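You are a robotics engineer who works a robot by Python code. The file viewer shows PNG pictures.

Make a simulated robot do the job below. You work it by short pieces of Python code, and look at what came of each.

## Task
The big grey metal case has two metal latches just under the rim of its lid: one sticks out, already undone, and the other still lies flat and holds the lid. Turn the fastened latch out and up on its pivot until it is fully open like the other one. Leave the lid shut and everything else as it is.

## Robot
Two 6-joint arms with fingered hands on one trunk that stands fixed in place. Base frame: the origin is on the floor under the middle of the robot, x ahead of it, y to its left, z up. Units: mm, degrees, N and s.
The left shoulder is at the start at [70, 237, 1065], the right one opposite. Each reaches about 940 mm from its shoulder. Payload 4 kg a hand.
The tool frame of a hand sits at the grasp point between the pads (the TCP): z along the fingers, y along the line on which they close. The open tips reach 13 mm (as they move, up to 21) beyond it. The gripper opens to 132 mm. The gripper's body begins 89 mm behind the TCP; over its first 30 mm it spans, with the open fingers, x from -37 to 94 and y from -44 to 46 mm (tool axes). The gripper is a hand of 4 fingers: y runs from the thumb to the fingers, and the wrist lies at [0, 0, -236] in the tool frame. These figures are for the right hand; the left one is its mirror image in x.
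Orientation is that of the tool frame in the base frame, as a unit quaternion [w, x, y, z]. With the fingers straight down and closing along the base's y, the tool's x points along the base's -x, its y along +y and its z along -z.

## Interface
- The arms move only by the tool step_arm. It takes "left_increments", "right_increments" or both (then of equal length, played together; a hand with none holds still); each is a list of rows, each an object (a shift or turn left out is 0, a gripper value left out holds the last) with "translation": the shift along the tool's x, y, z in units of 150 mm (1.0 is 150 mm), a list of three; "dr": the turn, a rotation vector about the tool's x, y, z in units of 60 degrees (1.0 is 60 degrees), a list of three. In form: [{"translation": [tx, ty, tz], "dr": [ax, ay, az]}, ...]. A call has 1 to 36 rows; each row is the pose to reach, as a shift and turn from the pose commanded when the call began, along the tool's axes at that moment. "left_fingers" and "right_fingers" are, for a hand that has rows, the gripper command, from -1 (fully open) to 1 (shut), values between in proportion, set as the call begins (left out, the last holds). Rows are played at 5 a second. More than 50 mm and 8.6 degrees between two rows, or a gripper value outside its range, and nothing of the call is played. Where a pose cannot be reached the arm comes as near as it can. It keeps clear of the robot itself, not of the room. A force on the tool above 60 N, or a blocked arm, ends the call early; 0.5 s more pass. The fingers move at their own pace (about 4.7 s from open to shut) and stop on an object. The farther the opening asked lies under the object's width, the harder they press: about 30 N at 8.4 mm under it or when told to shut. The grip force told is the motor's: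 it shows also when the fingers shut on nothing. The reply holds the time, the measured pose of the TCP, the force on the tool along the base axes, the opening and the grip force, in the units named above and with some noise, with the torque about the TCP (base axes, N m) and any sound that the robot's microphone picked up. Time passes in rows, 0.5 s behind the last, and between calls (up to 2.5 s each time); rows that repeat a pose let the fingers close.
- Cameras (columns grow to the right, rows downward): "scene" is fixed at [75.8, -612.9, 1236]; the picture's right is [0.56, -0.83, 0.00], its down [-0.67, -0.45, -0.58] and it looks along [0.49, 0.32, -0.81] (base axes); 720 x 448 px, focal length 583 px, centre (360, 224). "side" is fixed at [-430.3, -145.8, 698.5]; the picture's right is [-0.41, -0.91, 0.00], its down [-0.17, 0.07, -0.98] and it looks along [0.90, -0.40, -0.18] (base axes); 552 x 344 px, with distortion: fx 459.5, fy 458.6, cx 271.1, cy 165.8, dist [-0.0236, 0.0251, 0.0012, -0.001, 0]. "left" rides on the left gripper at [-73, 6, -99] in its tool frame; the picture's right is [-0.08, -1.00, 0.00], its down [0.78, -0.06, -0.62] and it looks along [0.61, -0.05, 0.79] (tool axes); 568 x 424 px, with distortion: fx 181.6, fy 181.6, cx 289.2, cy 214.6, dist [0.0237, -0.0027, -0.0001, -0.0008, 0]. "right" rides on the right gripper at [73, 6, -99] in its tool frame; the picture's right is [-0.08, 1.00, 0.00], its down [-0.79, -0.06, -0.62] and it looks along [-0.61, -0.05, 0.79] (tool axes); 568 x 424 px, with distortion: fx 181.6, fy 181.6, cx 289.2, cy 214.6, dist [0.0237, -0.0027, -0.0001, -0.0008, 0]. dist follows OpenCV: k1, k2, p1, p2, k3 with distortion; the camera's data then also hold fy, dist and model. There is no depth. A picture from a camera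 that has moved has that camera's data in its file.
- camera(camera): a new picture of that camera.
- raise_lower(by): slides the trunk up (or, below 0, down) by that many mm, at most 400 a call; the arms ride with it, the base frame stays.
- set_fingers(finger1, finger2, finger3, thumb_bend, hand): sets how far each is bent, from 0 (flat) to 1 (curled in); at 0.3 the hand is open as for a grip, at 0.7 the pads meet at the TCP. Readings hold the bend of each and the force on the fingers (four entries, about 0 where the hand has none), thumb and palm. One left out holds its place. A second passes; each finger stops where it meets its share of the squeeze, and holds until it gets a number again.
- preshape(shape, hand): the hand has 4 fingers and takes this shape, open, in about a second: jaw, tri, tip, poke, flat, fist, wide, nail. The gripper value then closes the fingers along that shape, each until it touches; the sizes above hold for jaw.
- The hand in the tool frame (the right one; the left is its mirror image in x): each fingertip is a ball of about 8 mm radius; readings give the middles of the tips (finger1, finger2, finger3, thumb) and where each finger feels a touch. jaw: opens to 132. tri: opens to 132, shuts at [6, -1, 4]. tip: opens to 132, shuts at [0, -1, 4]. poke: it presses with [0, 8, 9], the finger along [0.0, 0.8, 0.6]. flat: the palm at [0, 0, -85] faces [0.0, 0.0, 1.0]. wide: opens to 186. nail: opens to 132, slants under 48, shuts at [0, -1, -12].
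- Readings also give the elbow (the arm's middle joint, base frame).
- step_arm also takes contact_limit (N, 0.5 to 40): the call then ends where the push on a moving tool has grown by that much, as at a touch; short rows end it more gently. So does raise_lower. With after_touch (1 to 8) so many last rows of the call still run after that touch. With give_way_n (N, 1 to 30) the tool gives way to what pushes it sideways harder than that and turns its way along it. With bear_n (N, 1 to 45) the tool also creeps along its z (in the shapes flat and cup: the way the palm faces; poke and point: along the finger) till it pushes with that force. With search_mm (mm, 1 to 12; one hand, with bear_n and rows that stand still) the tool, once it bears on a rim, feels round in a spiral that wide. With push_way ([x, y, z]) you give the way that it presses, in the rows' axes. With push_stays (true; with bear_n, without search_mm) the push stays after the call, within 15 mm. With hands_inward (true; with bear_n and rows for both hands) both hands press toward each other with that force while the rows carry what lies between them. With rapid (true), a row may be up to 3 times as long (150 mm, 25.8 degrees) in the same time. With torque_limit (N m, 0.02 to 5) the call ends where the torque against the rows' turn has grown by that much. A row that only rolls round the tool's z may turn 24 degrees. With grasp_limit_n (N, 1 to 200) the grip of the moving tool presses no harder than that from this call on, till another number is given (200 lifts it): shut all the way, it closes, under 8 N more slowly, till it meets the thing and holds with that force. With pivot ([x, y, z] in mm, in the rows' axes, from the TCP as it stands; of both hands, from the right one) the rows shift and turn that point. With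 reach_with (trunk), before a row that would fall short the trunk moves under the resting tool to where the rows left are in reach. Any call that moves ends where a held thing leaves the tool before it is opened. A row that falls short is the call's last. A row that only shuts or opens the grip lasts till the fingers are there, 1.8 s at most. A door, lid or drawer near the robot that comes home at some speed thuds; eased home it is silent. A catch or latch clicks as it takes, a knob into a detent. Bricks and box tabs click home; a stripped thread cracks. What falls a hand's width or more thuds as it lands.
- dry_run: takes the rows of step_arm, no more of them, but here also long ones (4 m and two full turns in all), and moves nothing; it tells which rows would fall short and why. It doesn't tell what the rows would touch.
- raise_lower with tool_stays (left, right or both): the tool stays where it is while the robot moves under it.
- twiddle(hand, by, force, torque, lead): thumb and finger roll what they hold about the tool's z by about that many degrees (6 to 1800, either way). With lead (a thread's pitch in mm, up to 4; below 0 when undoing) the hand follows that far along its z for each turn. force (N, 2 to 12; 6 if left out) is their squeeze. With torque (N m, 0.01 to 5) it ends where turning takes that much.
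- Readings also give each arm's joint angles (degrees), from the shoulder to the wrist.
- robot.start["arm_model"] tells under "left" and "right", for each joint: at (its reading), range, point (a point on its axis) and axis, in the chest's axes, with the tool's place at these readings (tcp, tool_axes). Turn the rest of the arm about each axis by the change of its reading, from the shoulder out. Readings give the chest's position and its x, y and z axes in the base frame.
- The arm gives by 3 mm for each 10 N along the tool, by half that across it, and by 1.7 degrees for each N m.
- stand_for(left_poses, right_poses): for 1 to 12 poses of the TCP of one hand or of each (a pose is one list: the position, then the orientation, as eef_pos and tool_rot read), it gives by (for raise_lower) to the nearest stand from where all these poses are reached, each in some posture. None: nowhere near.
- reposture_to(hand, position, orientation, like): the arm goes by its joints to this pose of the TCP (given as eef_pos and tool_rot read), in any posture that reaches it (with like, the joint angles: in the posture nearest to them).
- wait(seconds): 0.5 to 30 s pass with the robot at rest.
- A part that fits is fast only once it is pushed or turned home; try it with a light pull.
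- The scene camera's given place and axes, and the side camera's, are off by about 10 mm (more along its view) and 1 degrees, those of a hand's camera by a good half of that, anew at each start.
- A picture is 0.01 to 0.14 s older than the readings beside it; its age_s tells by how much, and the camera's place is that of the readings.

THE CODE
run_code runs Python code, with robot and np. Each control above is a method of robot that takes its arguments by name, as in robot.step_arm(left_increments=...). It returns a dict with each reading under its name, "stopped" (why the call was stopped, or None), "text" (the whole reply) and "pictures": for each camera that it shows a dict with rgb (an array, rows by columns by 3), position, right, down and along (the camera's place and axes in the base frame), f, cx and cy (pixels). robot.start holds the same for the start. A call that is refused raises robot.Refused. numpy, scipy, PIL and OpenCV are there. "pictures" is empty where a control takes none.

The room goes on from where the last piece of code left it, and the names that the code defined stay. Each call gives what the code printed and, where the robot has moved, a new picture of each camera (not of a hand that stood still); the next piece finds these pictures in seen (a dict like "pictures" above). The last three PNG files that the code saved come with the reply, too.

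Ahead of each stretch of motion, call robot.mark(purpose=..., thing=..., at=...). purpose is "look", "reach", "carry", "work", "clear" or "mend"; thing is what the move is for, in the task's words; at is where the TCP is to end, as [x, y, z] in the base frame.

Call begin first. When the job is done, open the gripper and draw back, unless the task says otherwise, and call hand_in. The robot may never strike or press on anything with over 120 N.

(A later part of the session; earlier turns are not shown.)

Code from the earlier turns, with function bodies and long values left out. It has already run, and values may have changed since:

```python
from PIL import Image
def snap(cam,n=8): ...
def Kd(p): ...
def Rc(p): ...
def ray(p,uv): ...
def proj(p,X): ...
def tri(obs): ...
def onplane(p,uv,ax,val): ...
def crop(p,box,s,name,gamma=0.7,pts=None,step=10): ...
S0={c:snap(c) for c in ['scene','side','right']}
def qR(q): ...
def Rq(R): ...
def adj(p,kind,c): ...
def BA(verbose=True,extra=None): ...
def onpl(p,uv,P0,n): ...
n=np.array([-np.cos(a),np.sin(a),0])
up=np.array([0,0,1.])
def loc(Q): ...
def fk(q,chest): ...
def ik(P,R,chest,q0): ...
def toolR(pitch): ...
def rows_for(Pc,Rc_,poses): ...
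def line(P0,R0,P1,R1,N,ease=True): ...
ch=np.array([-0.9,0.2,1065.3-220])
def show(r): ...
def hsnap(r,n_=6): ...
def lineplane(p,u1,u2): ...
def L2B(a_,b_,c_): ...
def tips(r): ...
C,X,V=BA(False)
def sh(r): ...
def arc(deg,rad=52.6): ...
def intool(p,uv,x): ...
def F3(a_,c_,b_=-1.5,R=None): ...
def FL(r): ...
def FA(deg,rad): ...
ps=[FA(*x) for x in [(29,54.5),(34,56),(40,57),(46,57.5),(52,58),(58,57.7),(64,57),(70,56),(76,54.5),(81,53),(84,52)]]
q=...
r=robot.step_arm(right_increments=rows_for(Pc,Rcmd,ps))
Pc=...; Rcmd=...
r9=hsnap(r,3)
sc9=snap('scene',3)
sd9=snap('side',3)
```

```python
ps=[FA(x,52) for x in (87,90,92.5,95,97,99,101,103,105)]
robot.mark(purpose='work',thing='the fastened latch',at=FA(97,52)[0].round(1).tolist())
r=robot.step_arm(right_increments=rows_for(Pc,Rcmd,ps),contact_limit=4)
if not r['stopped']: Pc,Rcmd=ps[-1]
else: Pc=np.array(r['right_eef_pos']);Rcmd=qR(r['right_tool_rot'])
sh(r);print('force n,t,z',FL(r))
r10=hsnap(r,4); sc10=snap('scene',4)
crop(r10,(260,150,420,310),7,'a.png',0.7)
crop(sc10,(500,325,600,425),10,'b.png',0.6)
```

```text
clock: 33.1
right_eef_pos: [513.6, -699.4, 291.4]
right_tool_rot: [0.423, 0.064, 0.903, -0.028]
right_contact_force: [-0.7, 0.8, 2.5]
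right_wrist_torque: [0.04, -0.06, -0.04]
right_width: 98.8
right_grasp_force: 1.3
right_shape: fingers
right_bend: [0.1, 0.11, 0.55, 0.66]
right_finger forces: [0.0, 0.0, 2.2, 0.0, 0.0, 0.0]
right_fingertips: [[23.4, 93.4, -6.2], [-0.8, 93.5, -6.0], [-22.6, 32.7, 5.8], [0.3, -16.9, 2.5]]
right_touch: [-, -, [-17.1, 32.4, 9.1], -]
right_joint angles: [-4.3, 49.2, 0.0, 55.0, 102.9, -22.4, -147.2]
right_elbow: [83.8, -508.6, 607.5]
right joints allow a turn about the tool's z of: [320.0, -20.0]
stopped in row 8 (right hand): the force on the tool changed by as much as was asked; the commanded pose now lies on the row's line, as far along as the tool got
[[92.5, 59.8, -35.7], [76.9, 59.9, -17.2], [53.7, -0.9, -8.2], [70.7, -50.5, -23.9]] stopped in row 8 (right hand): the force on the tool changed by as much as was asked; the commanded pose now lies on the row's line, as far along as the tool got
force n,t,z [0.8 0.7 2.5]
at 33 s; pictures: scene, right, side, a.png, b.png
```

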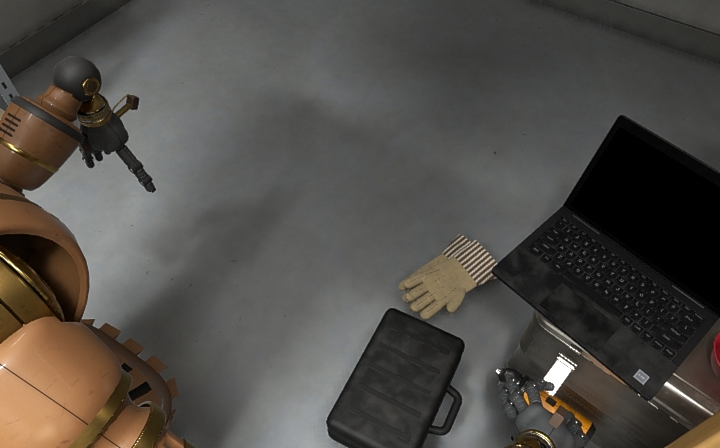

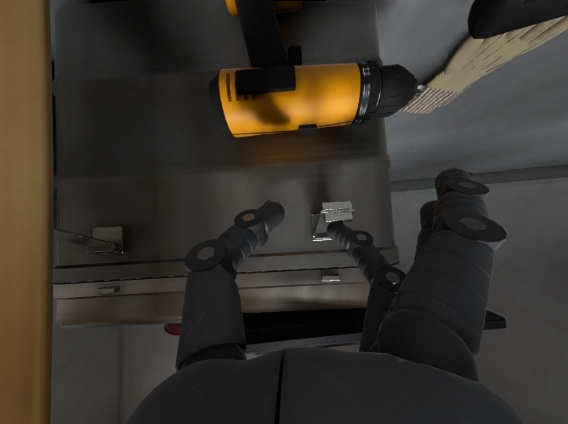

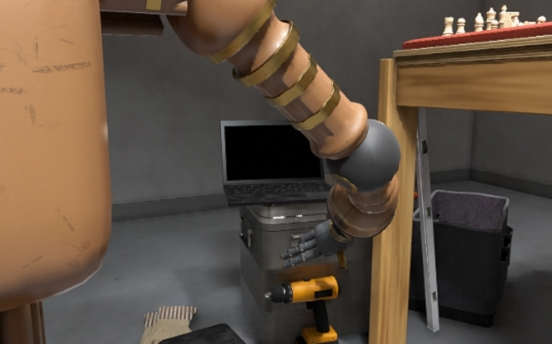

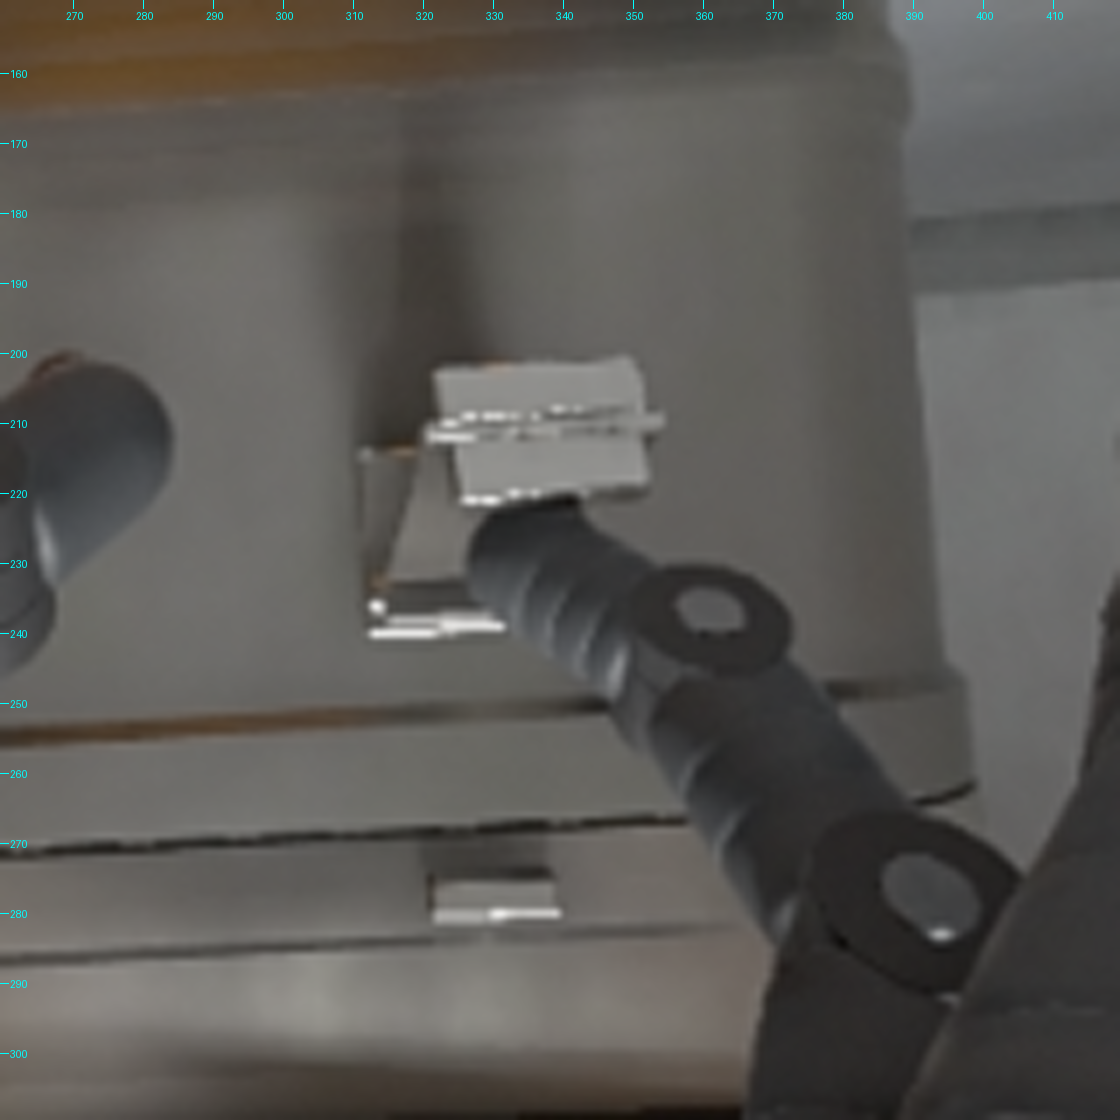

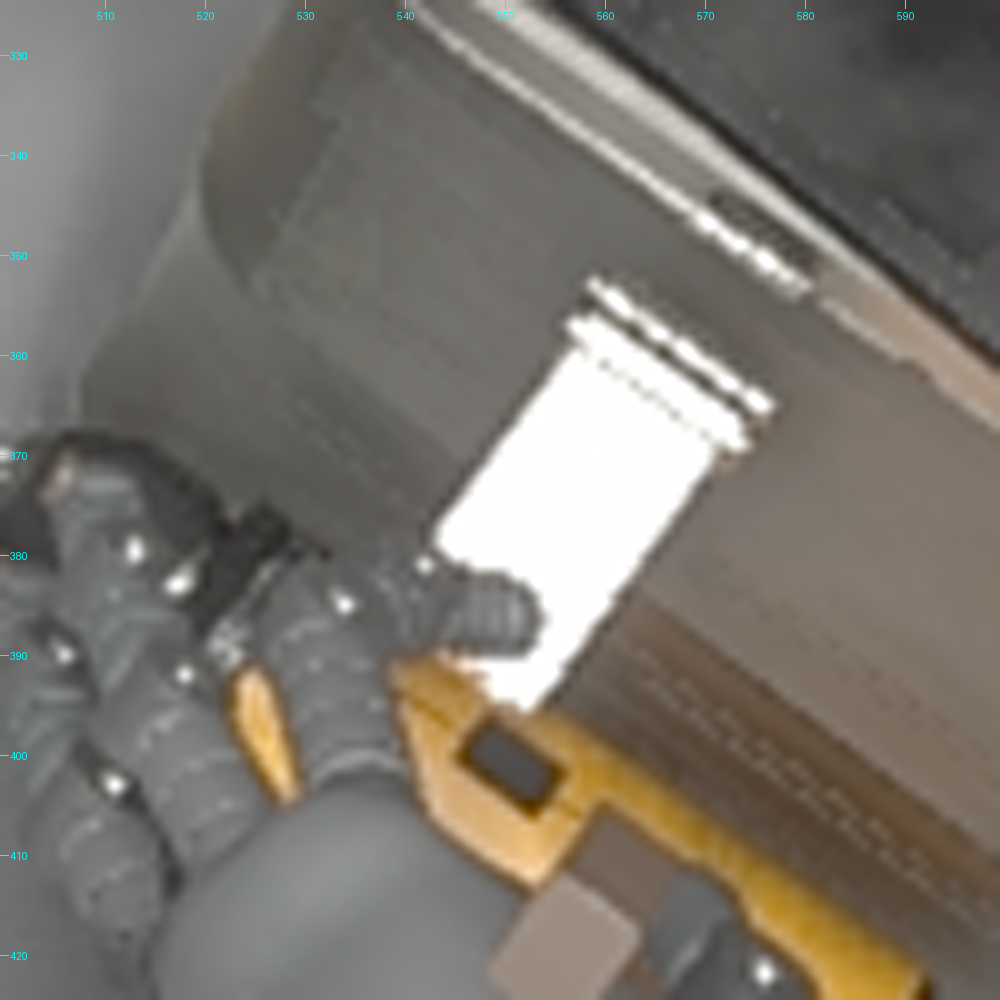

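```python
P1=Pc+up*50;P2=L2B(135,65,70);R2=toolR(56)
ps=[]
for s in (0.05,0.14,0.26,0.4,0.55,0.7,0.84,0.94,1.0):
    ps.append(((1-s)**2*Pc+2*s*(1-s)*P1+s*s*P2,toolR(40+16*s)))
q=r['right_joint angles']
for P_,R_ in ps:
    qn,c=ik(P_,R_,ch,q);print(loc(P_),qn.round(0),fk(qn,ch)[2][3].round(0))
    assert np.abs(qn-q).max()<25 and c<1
    q=qn
robot.mark(purpose='clear',thing='the opened latch',at=P2.round(1).tolist())
r=robot.step_arm(right_increments=rows_for(Pc,Rcmd,ps),right_fingers=-1)
Pc,Rcmd=ps[-1]
sh(r)
r11=hsnap(r,6); sc11=snap('scene',6); sd11=snap('side',6)
crop(r11,(30,150,290,280),5,'a.png',0.55)
crop(sc11,(470,300,670,448),6,'b.png',0.7)
dd=np.abs(sc11['rgbf']-S0['scene']['rgbf'])[90:,400:]
Image.fromarray(np.clip(dd*4,0,255).astype(np.uint8)).resize((960,1074)).save('c.png')
```

```text
[ 72.6 -33.4 -17. ] [  -5.   50.    0.   56.   98.  -23. -142.] [  82. -509.  611.]
[ 73.7 -31.7  -8.1] [  -6.   51.    0.   59.   93.  -23. -134.] [  76. -516.  619.]
[ 76.7 -26.9   3.5] [  -8.   53.    0.   64.   86.  -24. -124.] [  69. -524.  630.]
[ 82.5 -17.8  16.7] [ -12.   56.    0.   69.   78.  -25. -112.] [  59. -535.  645.]
[91.4 -3.8 30.6] [ -16.   60.    0.   76.   72.  -26. -100.] [  49. -547.  666.]
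[103.1  14.7  44.1] [-21.  65.   0.  83.  66. -27. -87.] [  42. -561.  692.]
[116.6  36.   56.4] [-27.  71.   0.  90.  60. -27. -74.] [  42. -575.  726.]
[127.7  53.5  64.9] [-33.  77.   0.  95.  55. -25. -61.] [  50. -585.  760.]
[135.  65.  70.] [-38.  83.   0.  98.  49. -23. -49.] [  64. -592.  790.]
clock: 35.4
right_eef_pos: [466.5, -594.6, 382.1]
right_tool_rot: [0.291, 0.069, 0.954, -0.025]
right_contact_force: [0.6, -0.5, 0.1]
right_wrist_torque: [0.01, -0.01, -0.01]
right_width: 131.1
right_grasp_force: 0.1
right_shape: tip
right_bend: [0.02, 0.3, 0.0, 0.3]
right_finger forces: [0.0, 0.0, 0.0, 0.0, 0.1, 0.0]
right_fingertips: [[22.2, 102.0, -11.8], [0.1, 73.5, 5.7], [-23.0, 102.9, -11.9], [-0.5, -75.7, 3.8]]
right_joint angles: [-38.8, 83.3, 0.0, 98.4, 48.3, -22.8, -47.9]
right_elbow: [67.5, -590.9, 793.3]
right joints allow a turn about the tool's z of: [220.0, -160.0]
[[158.7, 165.5, 65.3], [130.7, 136.8, 63.4], [121.3, 166.4, 90.6], [131.8, -12.3, 66.4]] None
at 35 s; pictures: scene, right, side, a.png, b.png, c.png
```

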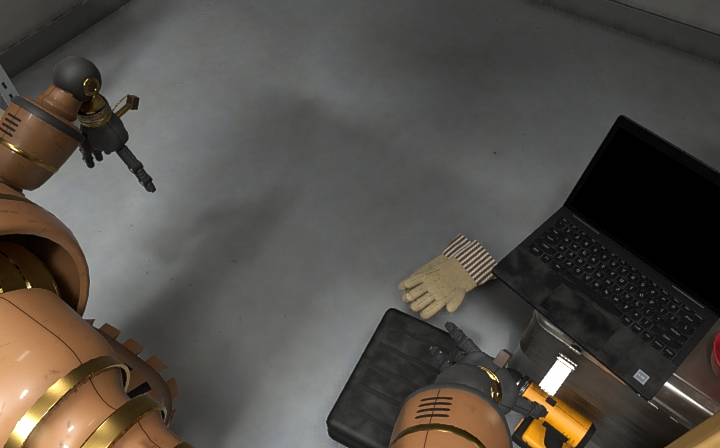

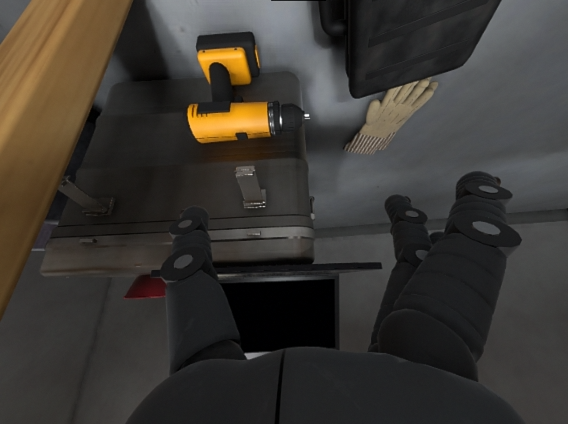

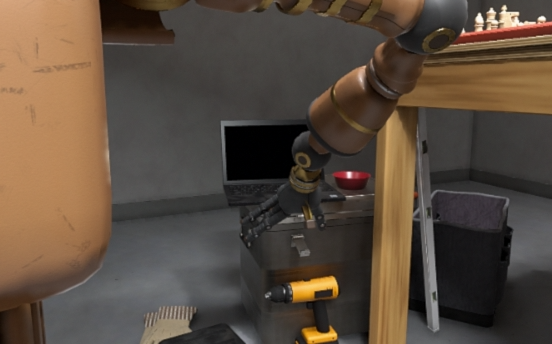

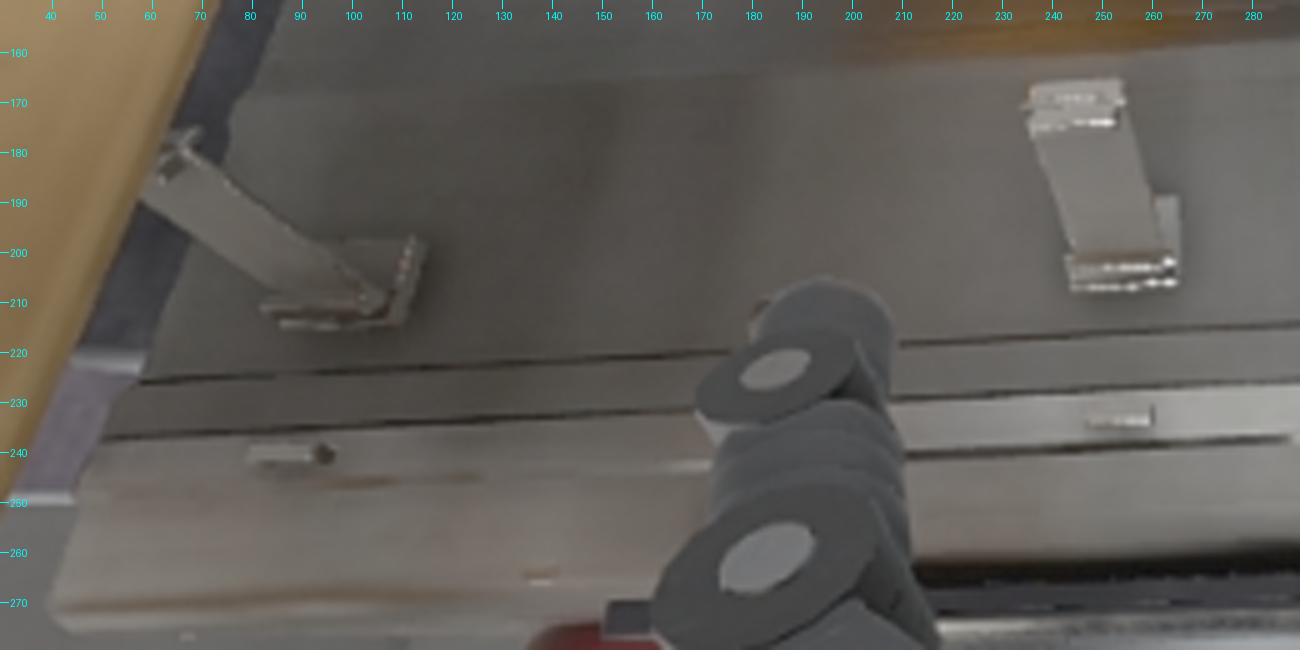

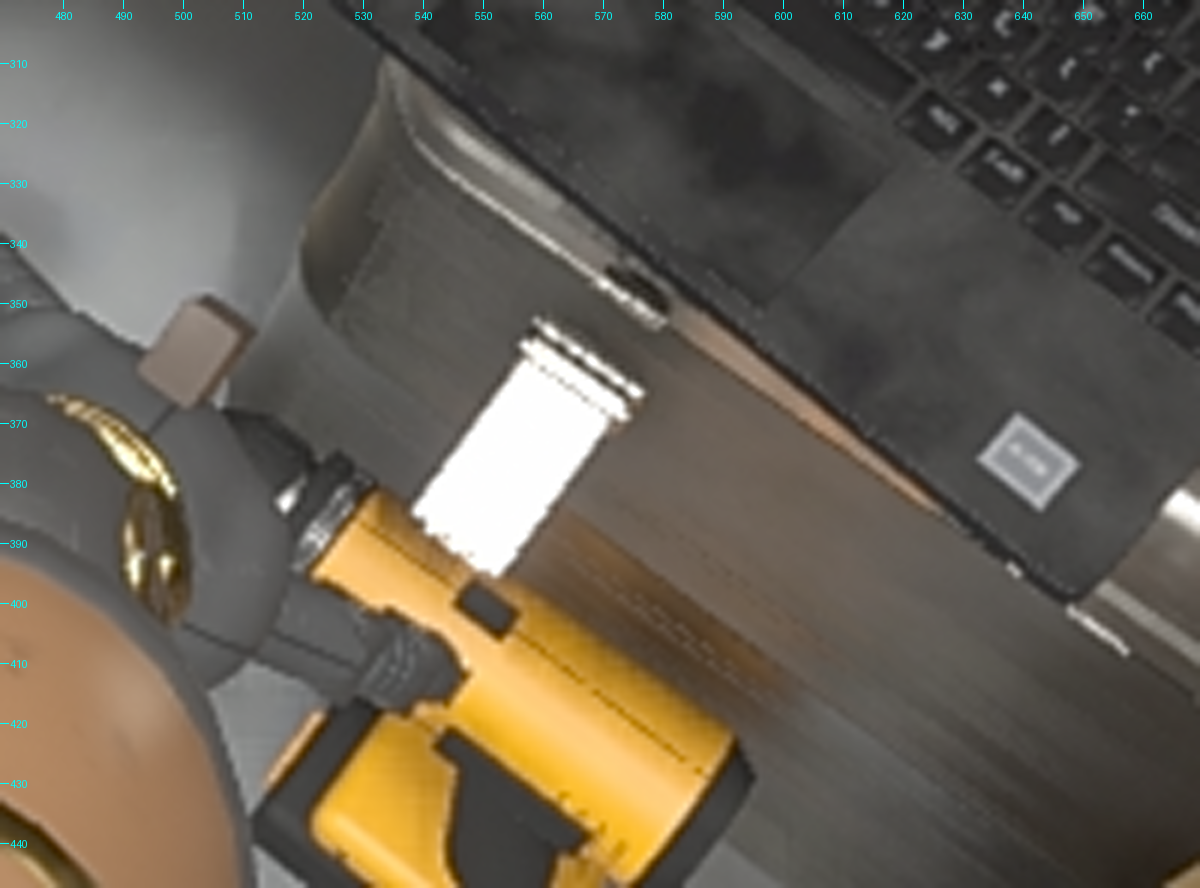

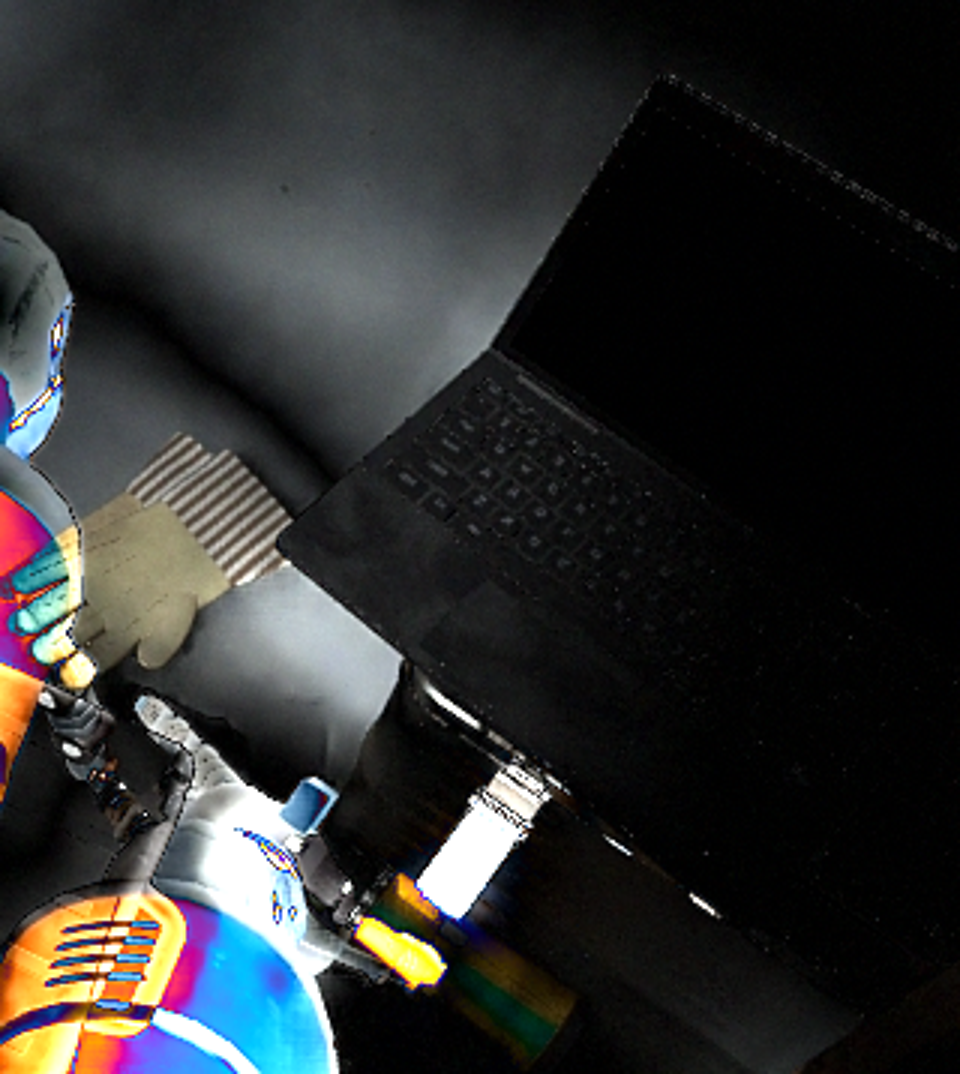

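```python
v11=adj(r11,'right',C[2])
for nm,tip,root in [('opened',(254.2,169.8),(263.3,201.6)),('other',(66,178),(103,209.3))]:
    def el(uv):
        o,v=ray(v11,uv);return np.arctan2(v[2],-(v@n))
    o=loc(v11['position'])
    def mel(th,rad):
        b=np.radians(th);return np.arctan2(-0.3+rad*np.cos(b)-o[2],o[0]-3-rad*np.sin(b))
    ths=np.arange(60,140,.1)
    print(nm,ths[np.argmin(np.abs(mel(ths,57.5)-mel(0,0)-(el(tip)-el(root))))].round(1))
```

```text
opened 113.5
other 117.2
at 35 s; pictures: none, as the robot has not moved
```

```python
def el(uv):
    o,v=ray(v11,uv);return np.degrees(np.arctan2(v[2],-(v@n)))
for nm,a_,b_ in [('plate bottom',(265,188.5),(112,196.7)),('plate top',(264,206),(108,214)),('keeper',(259,232.5),(92,240.3)),('hook',(251.5,174.2),(62,186)),('lip',(253.6,165.3),(69,175.3)),('tip',(254.2,169.8),(66,179))]:
    print(nm,round(el(a_),2),round(el(b_),2),round(el(a_)-el(b_),2))
print('deg of view per deg of lever',np.degrees(mel(111,57)-mel(110,57)))
crop(r11,(50,165,125,225),15,'a.png',0.55,step=5)
crop(r11,(215,155,290,215),15,'b.png',0.55,step=5)
```

```text
plate bottom -27.11 -26.95 -0.16
plate top -21.64 -21.47 -0.17
keeper -13.31 -13.21 -0.1
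hook -31.69 -31.05 -0.64
lip -34.3 -34.2 -0.09
tip -32.96 -33.13 0.17
deg of view per deg of lever -0.14180975546853475
at 35 s; pictures: a.png, b.png
```

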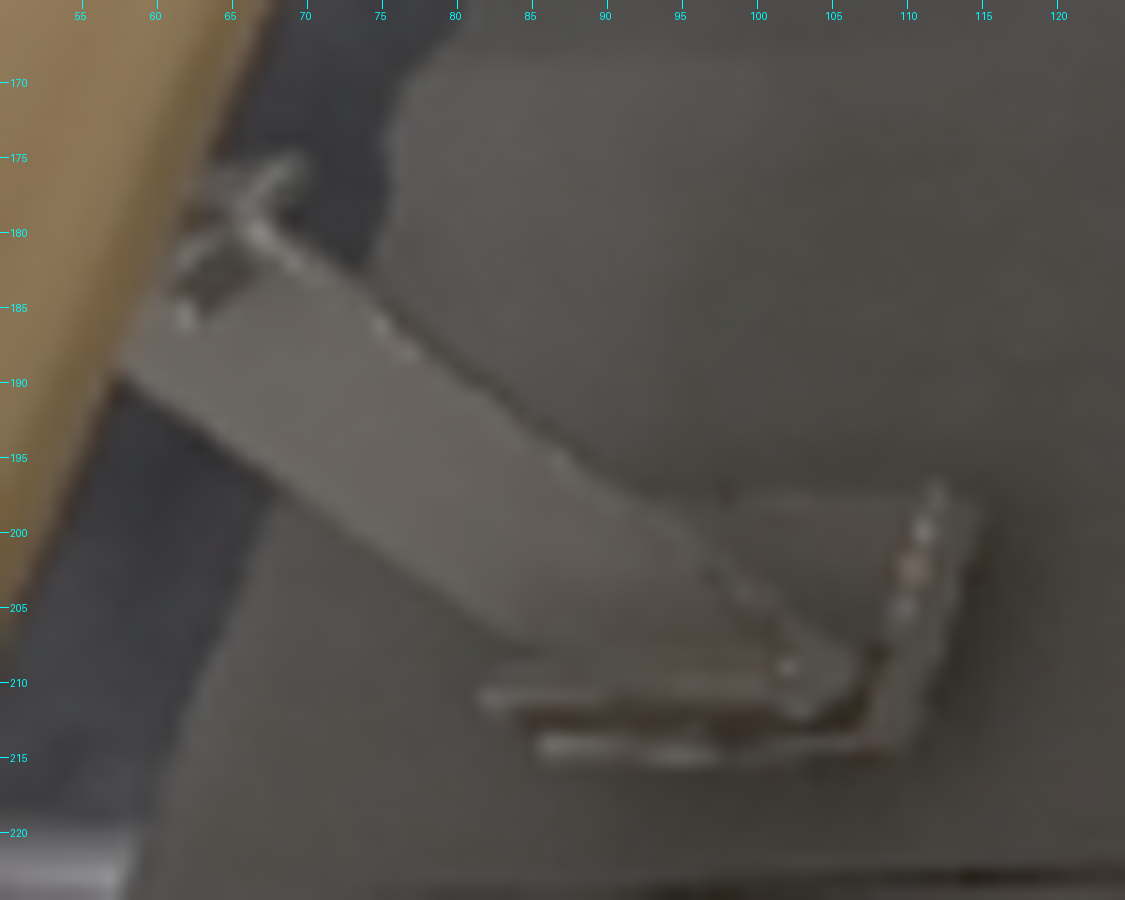

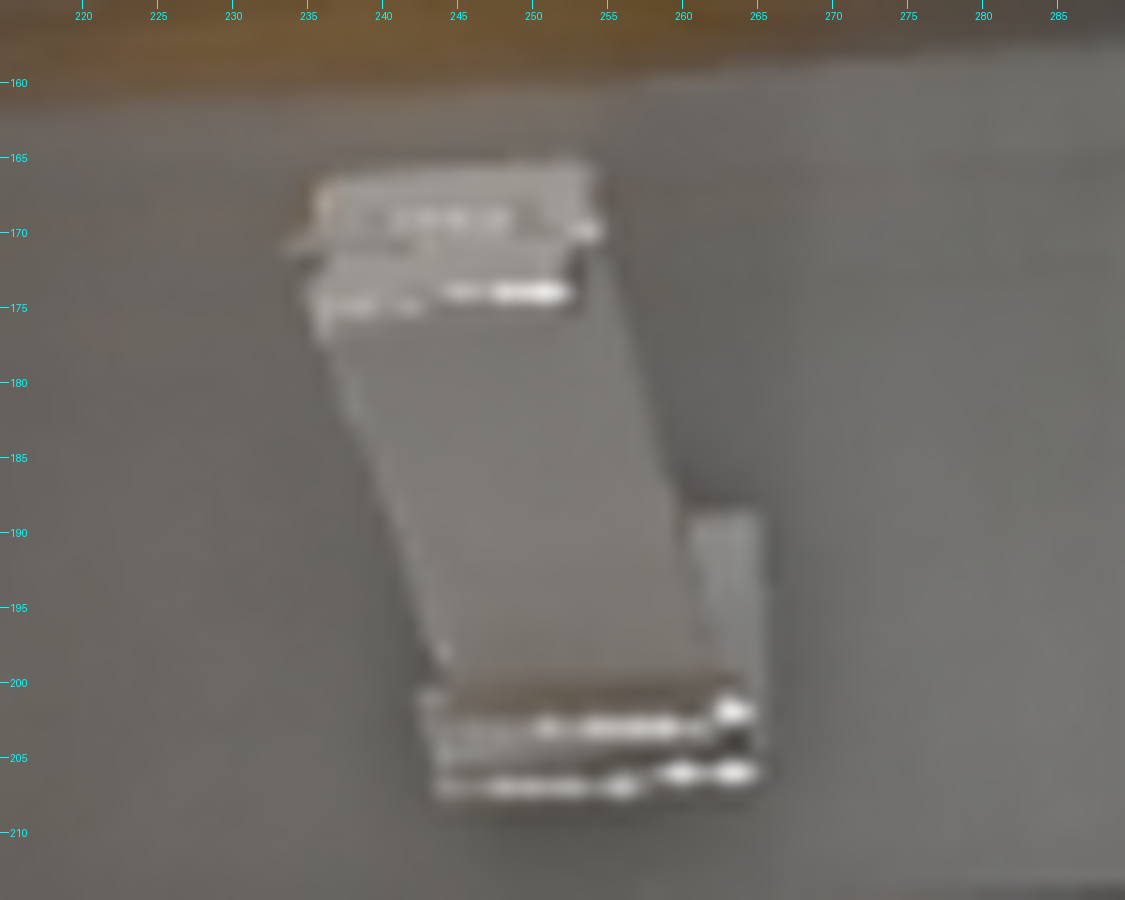

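Request:
hand_in()

```text
Handed in.
```

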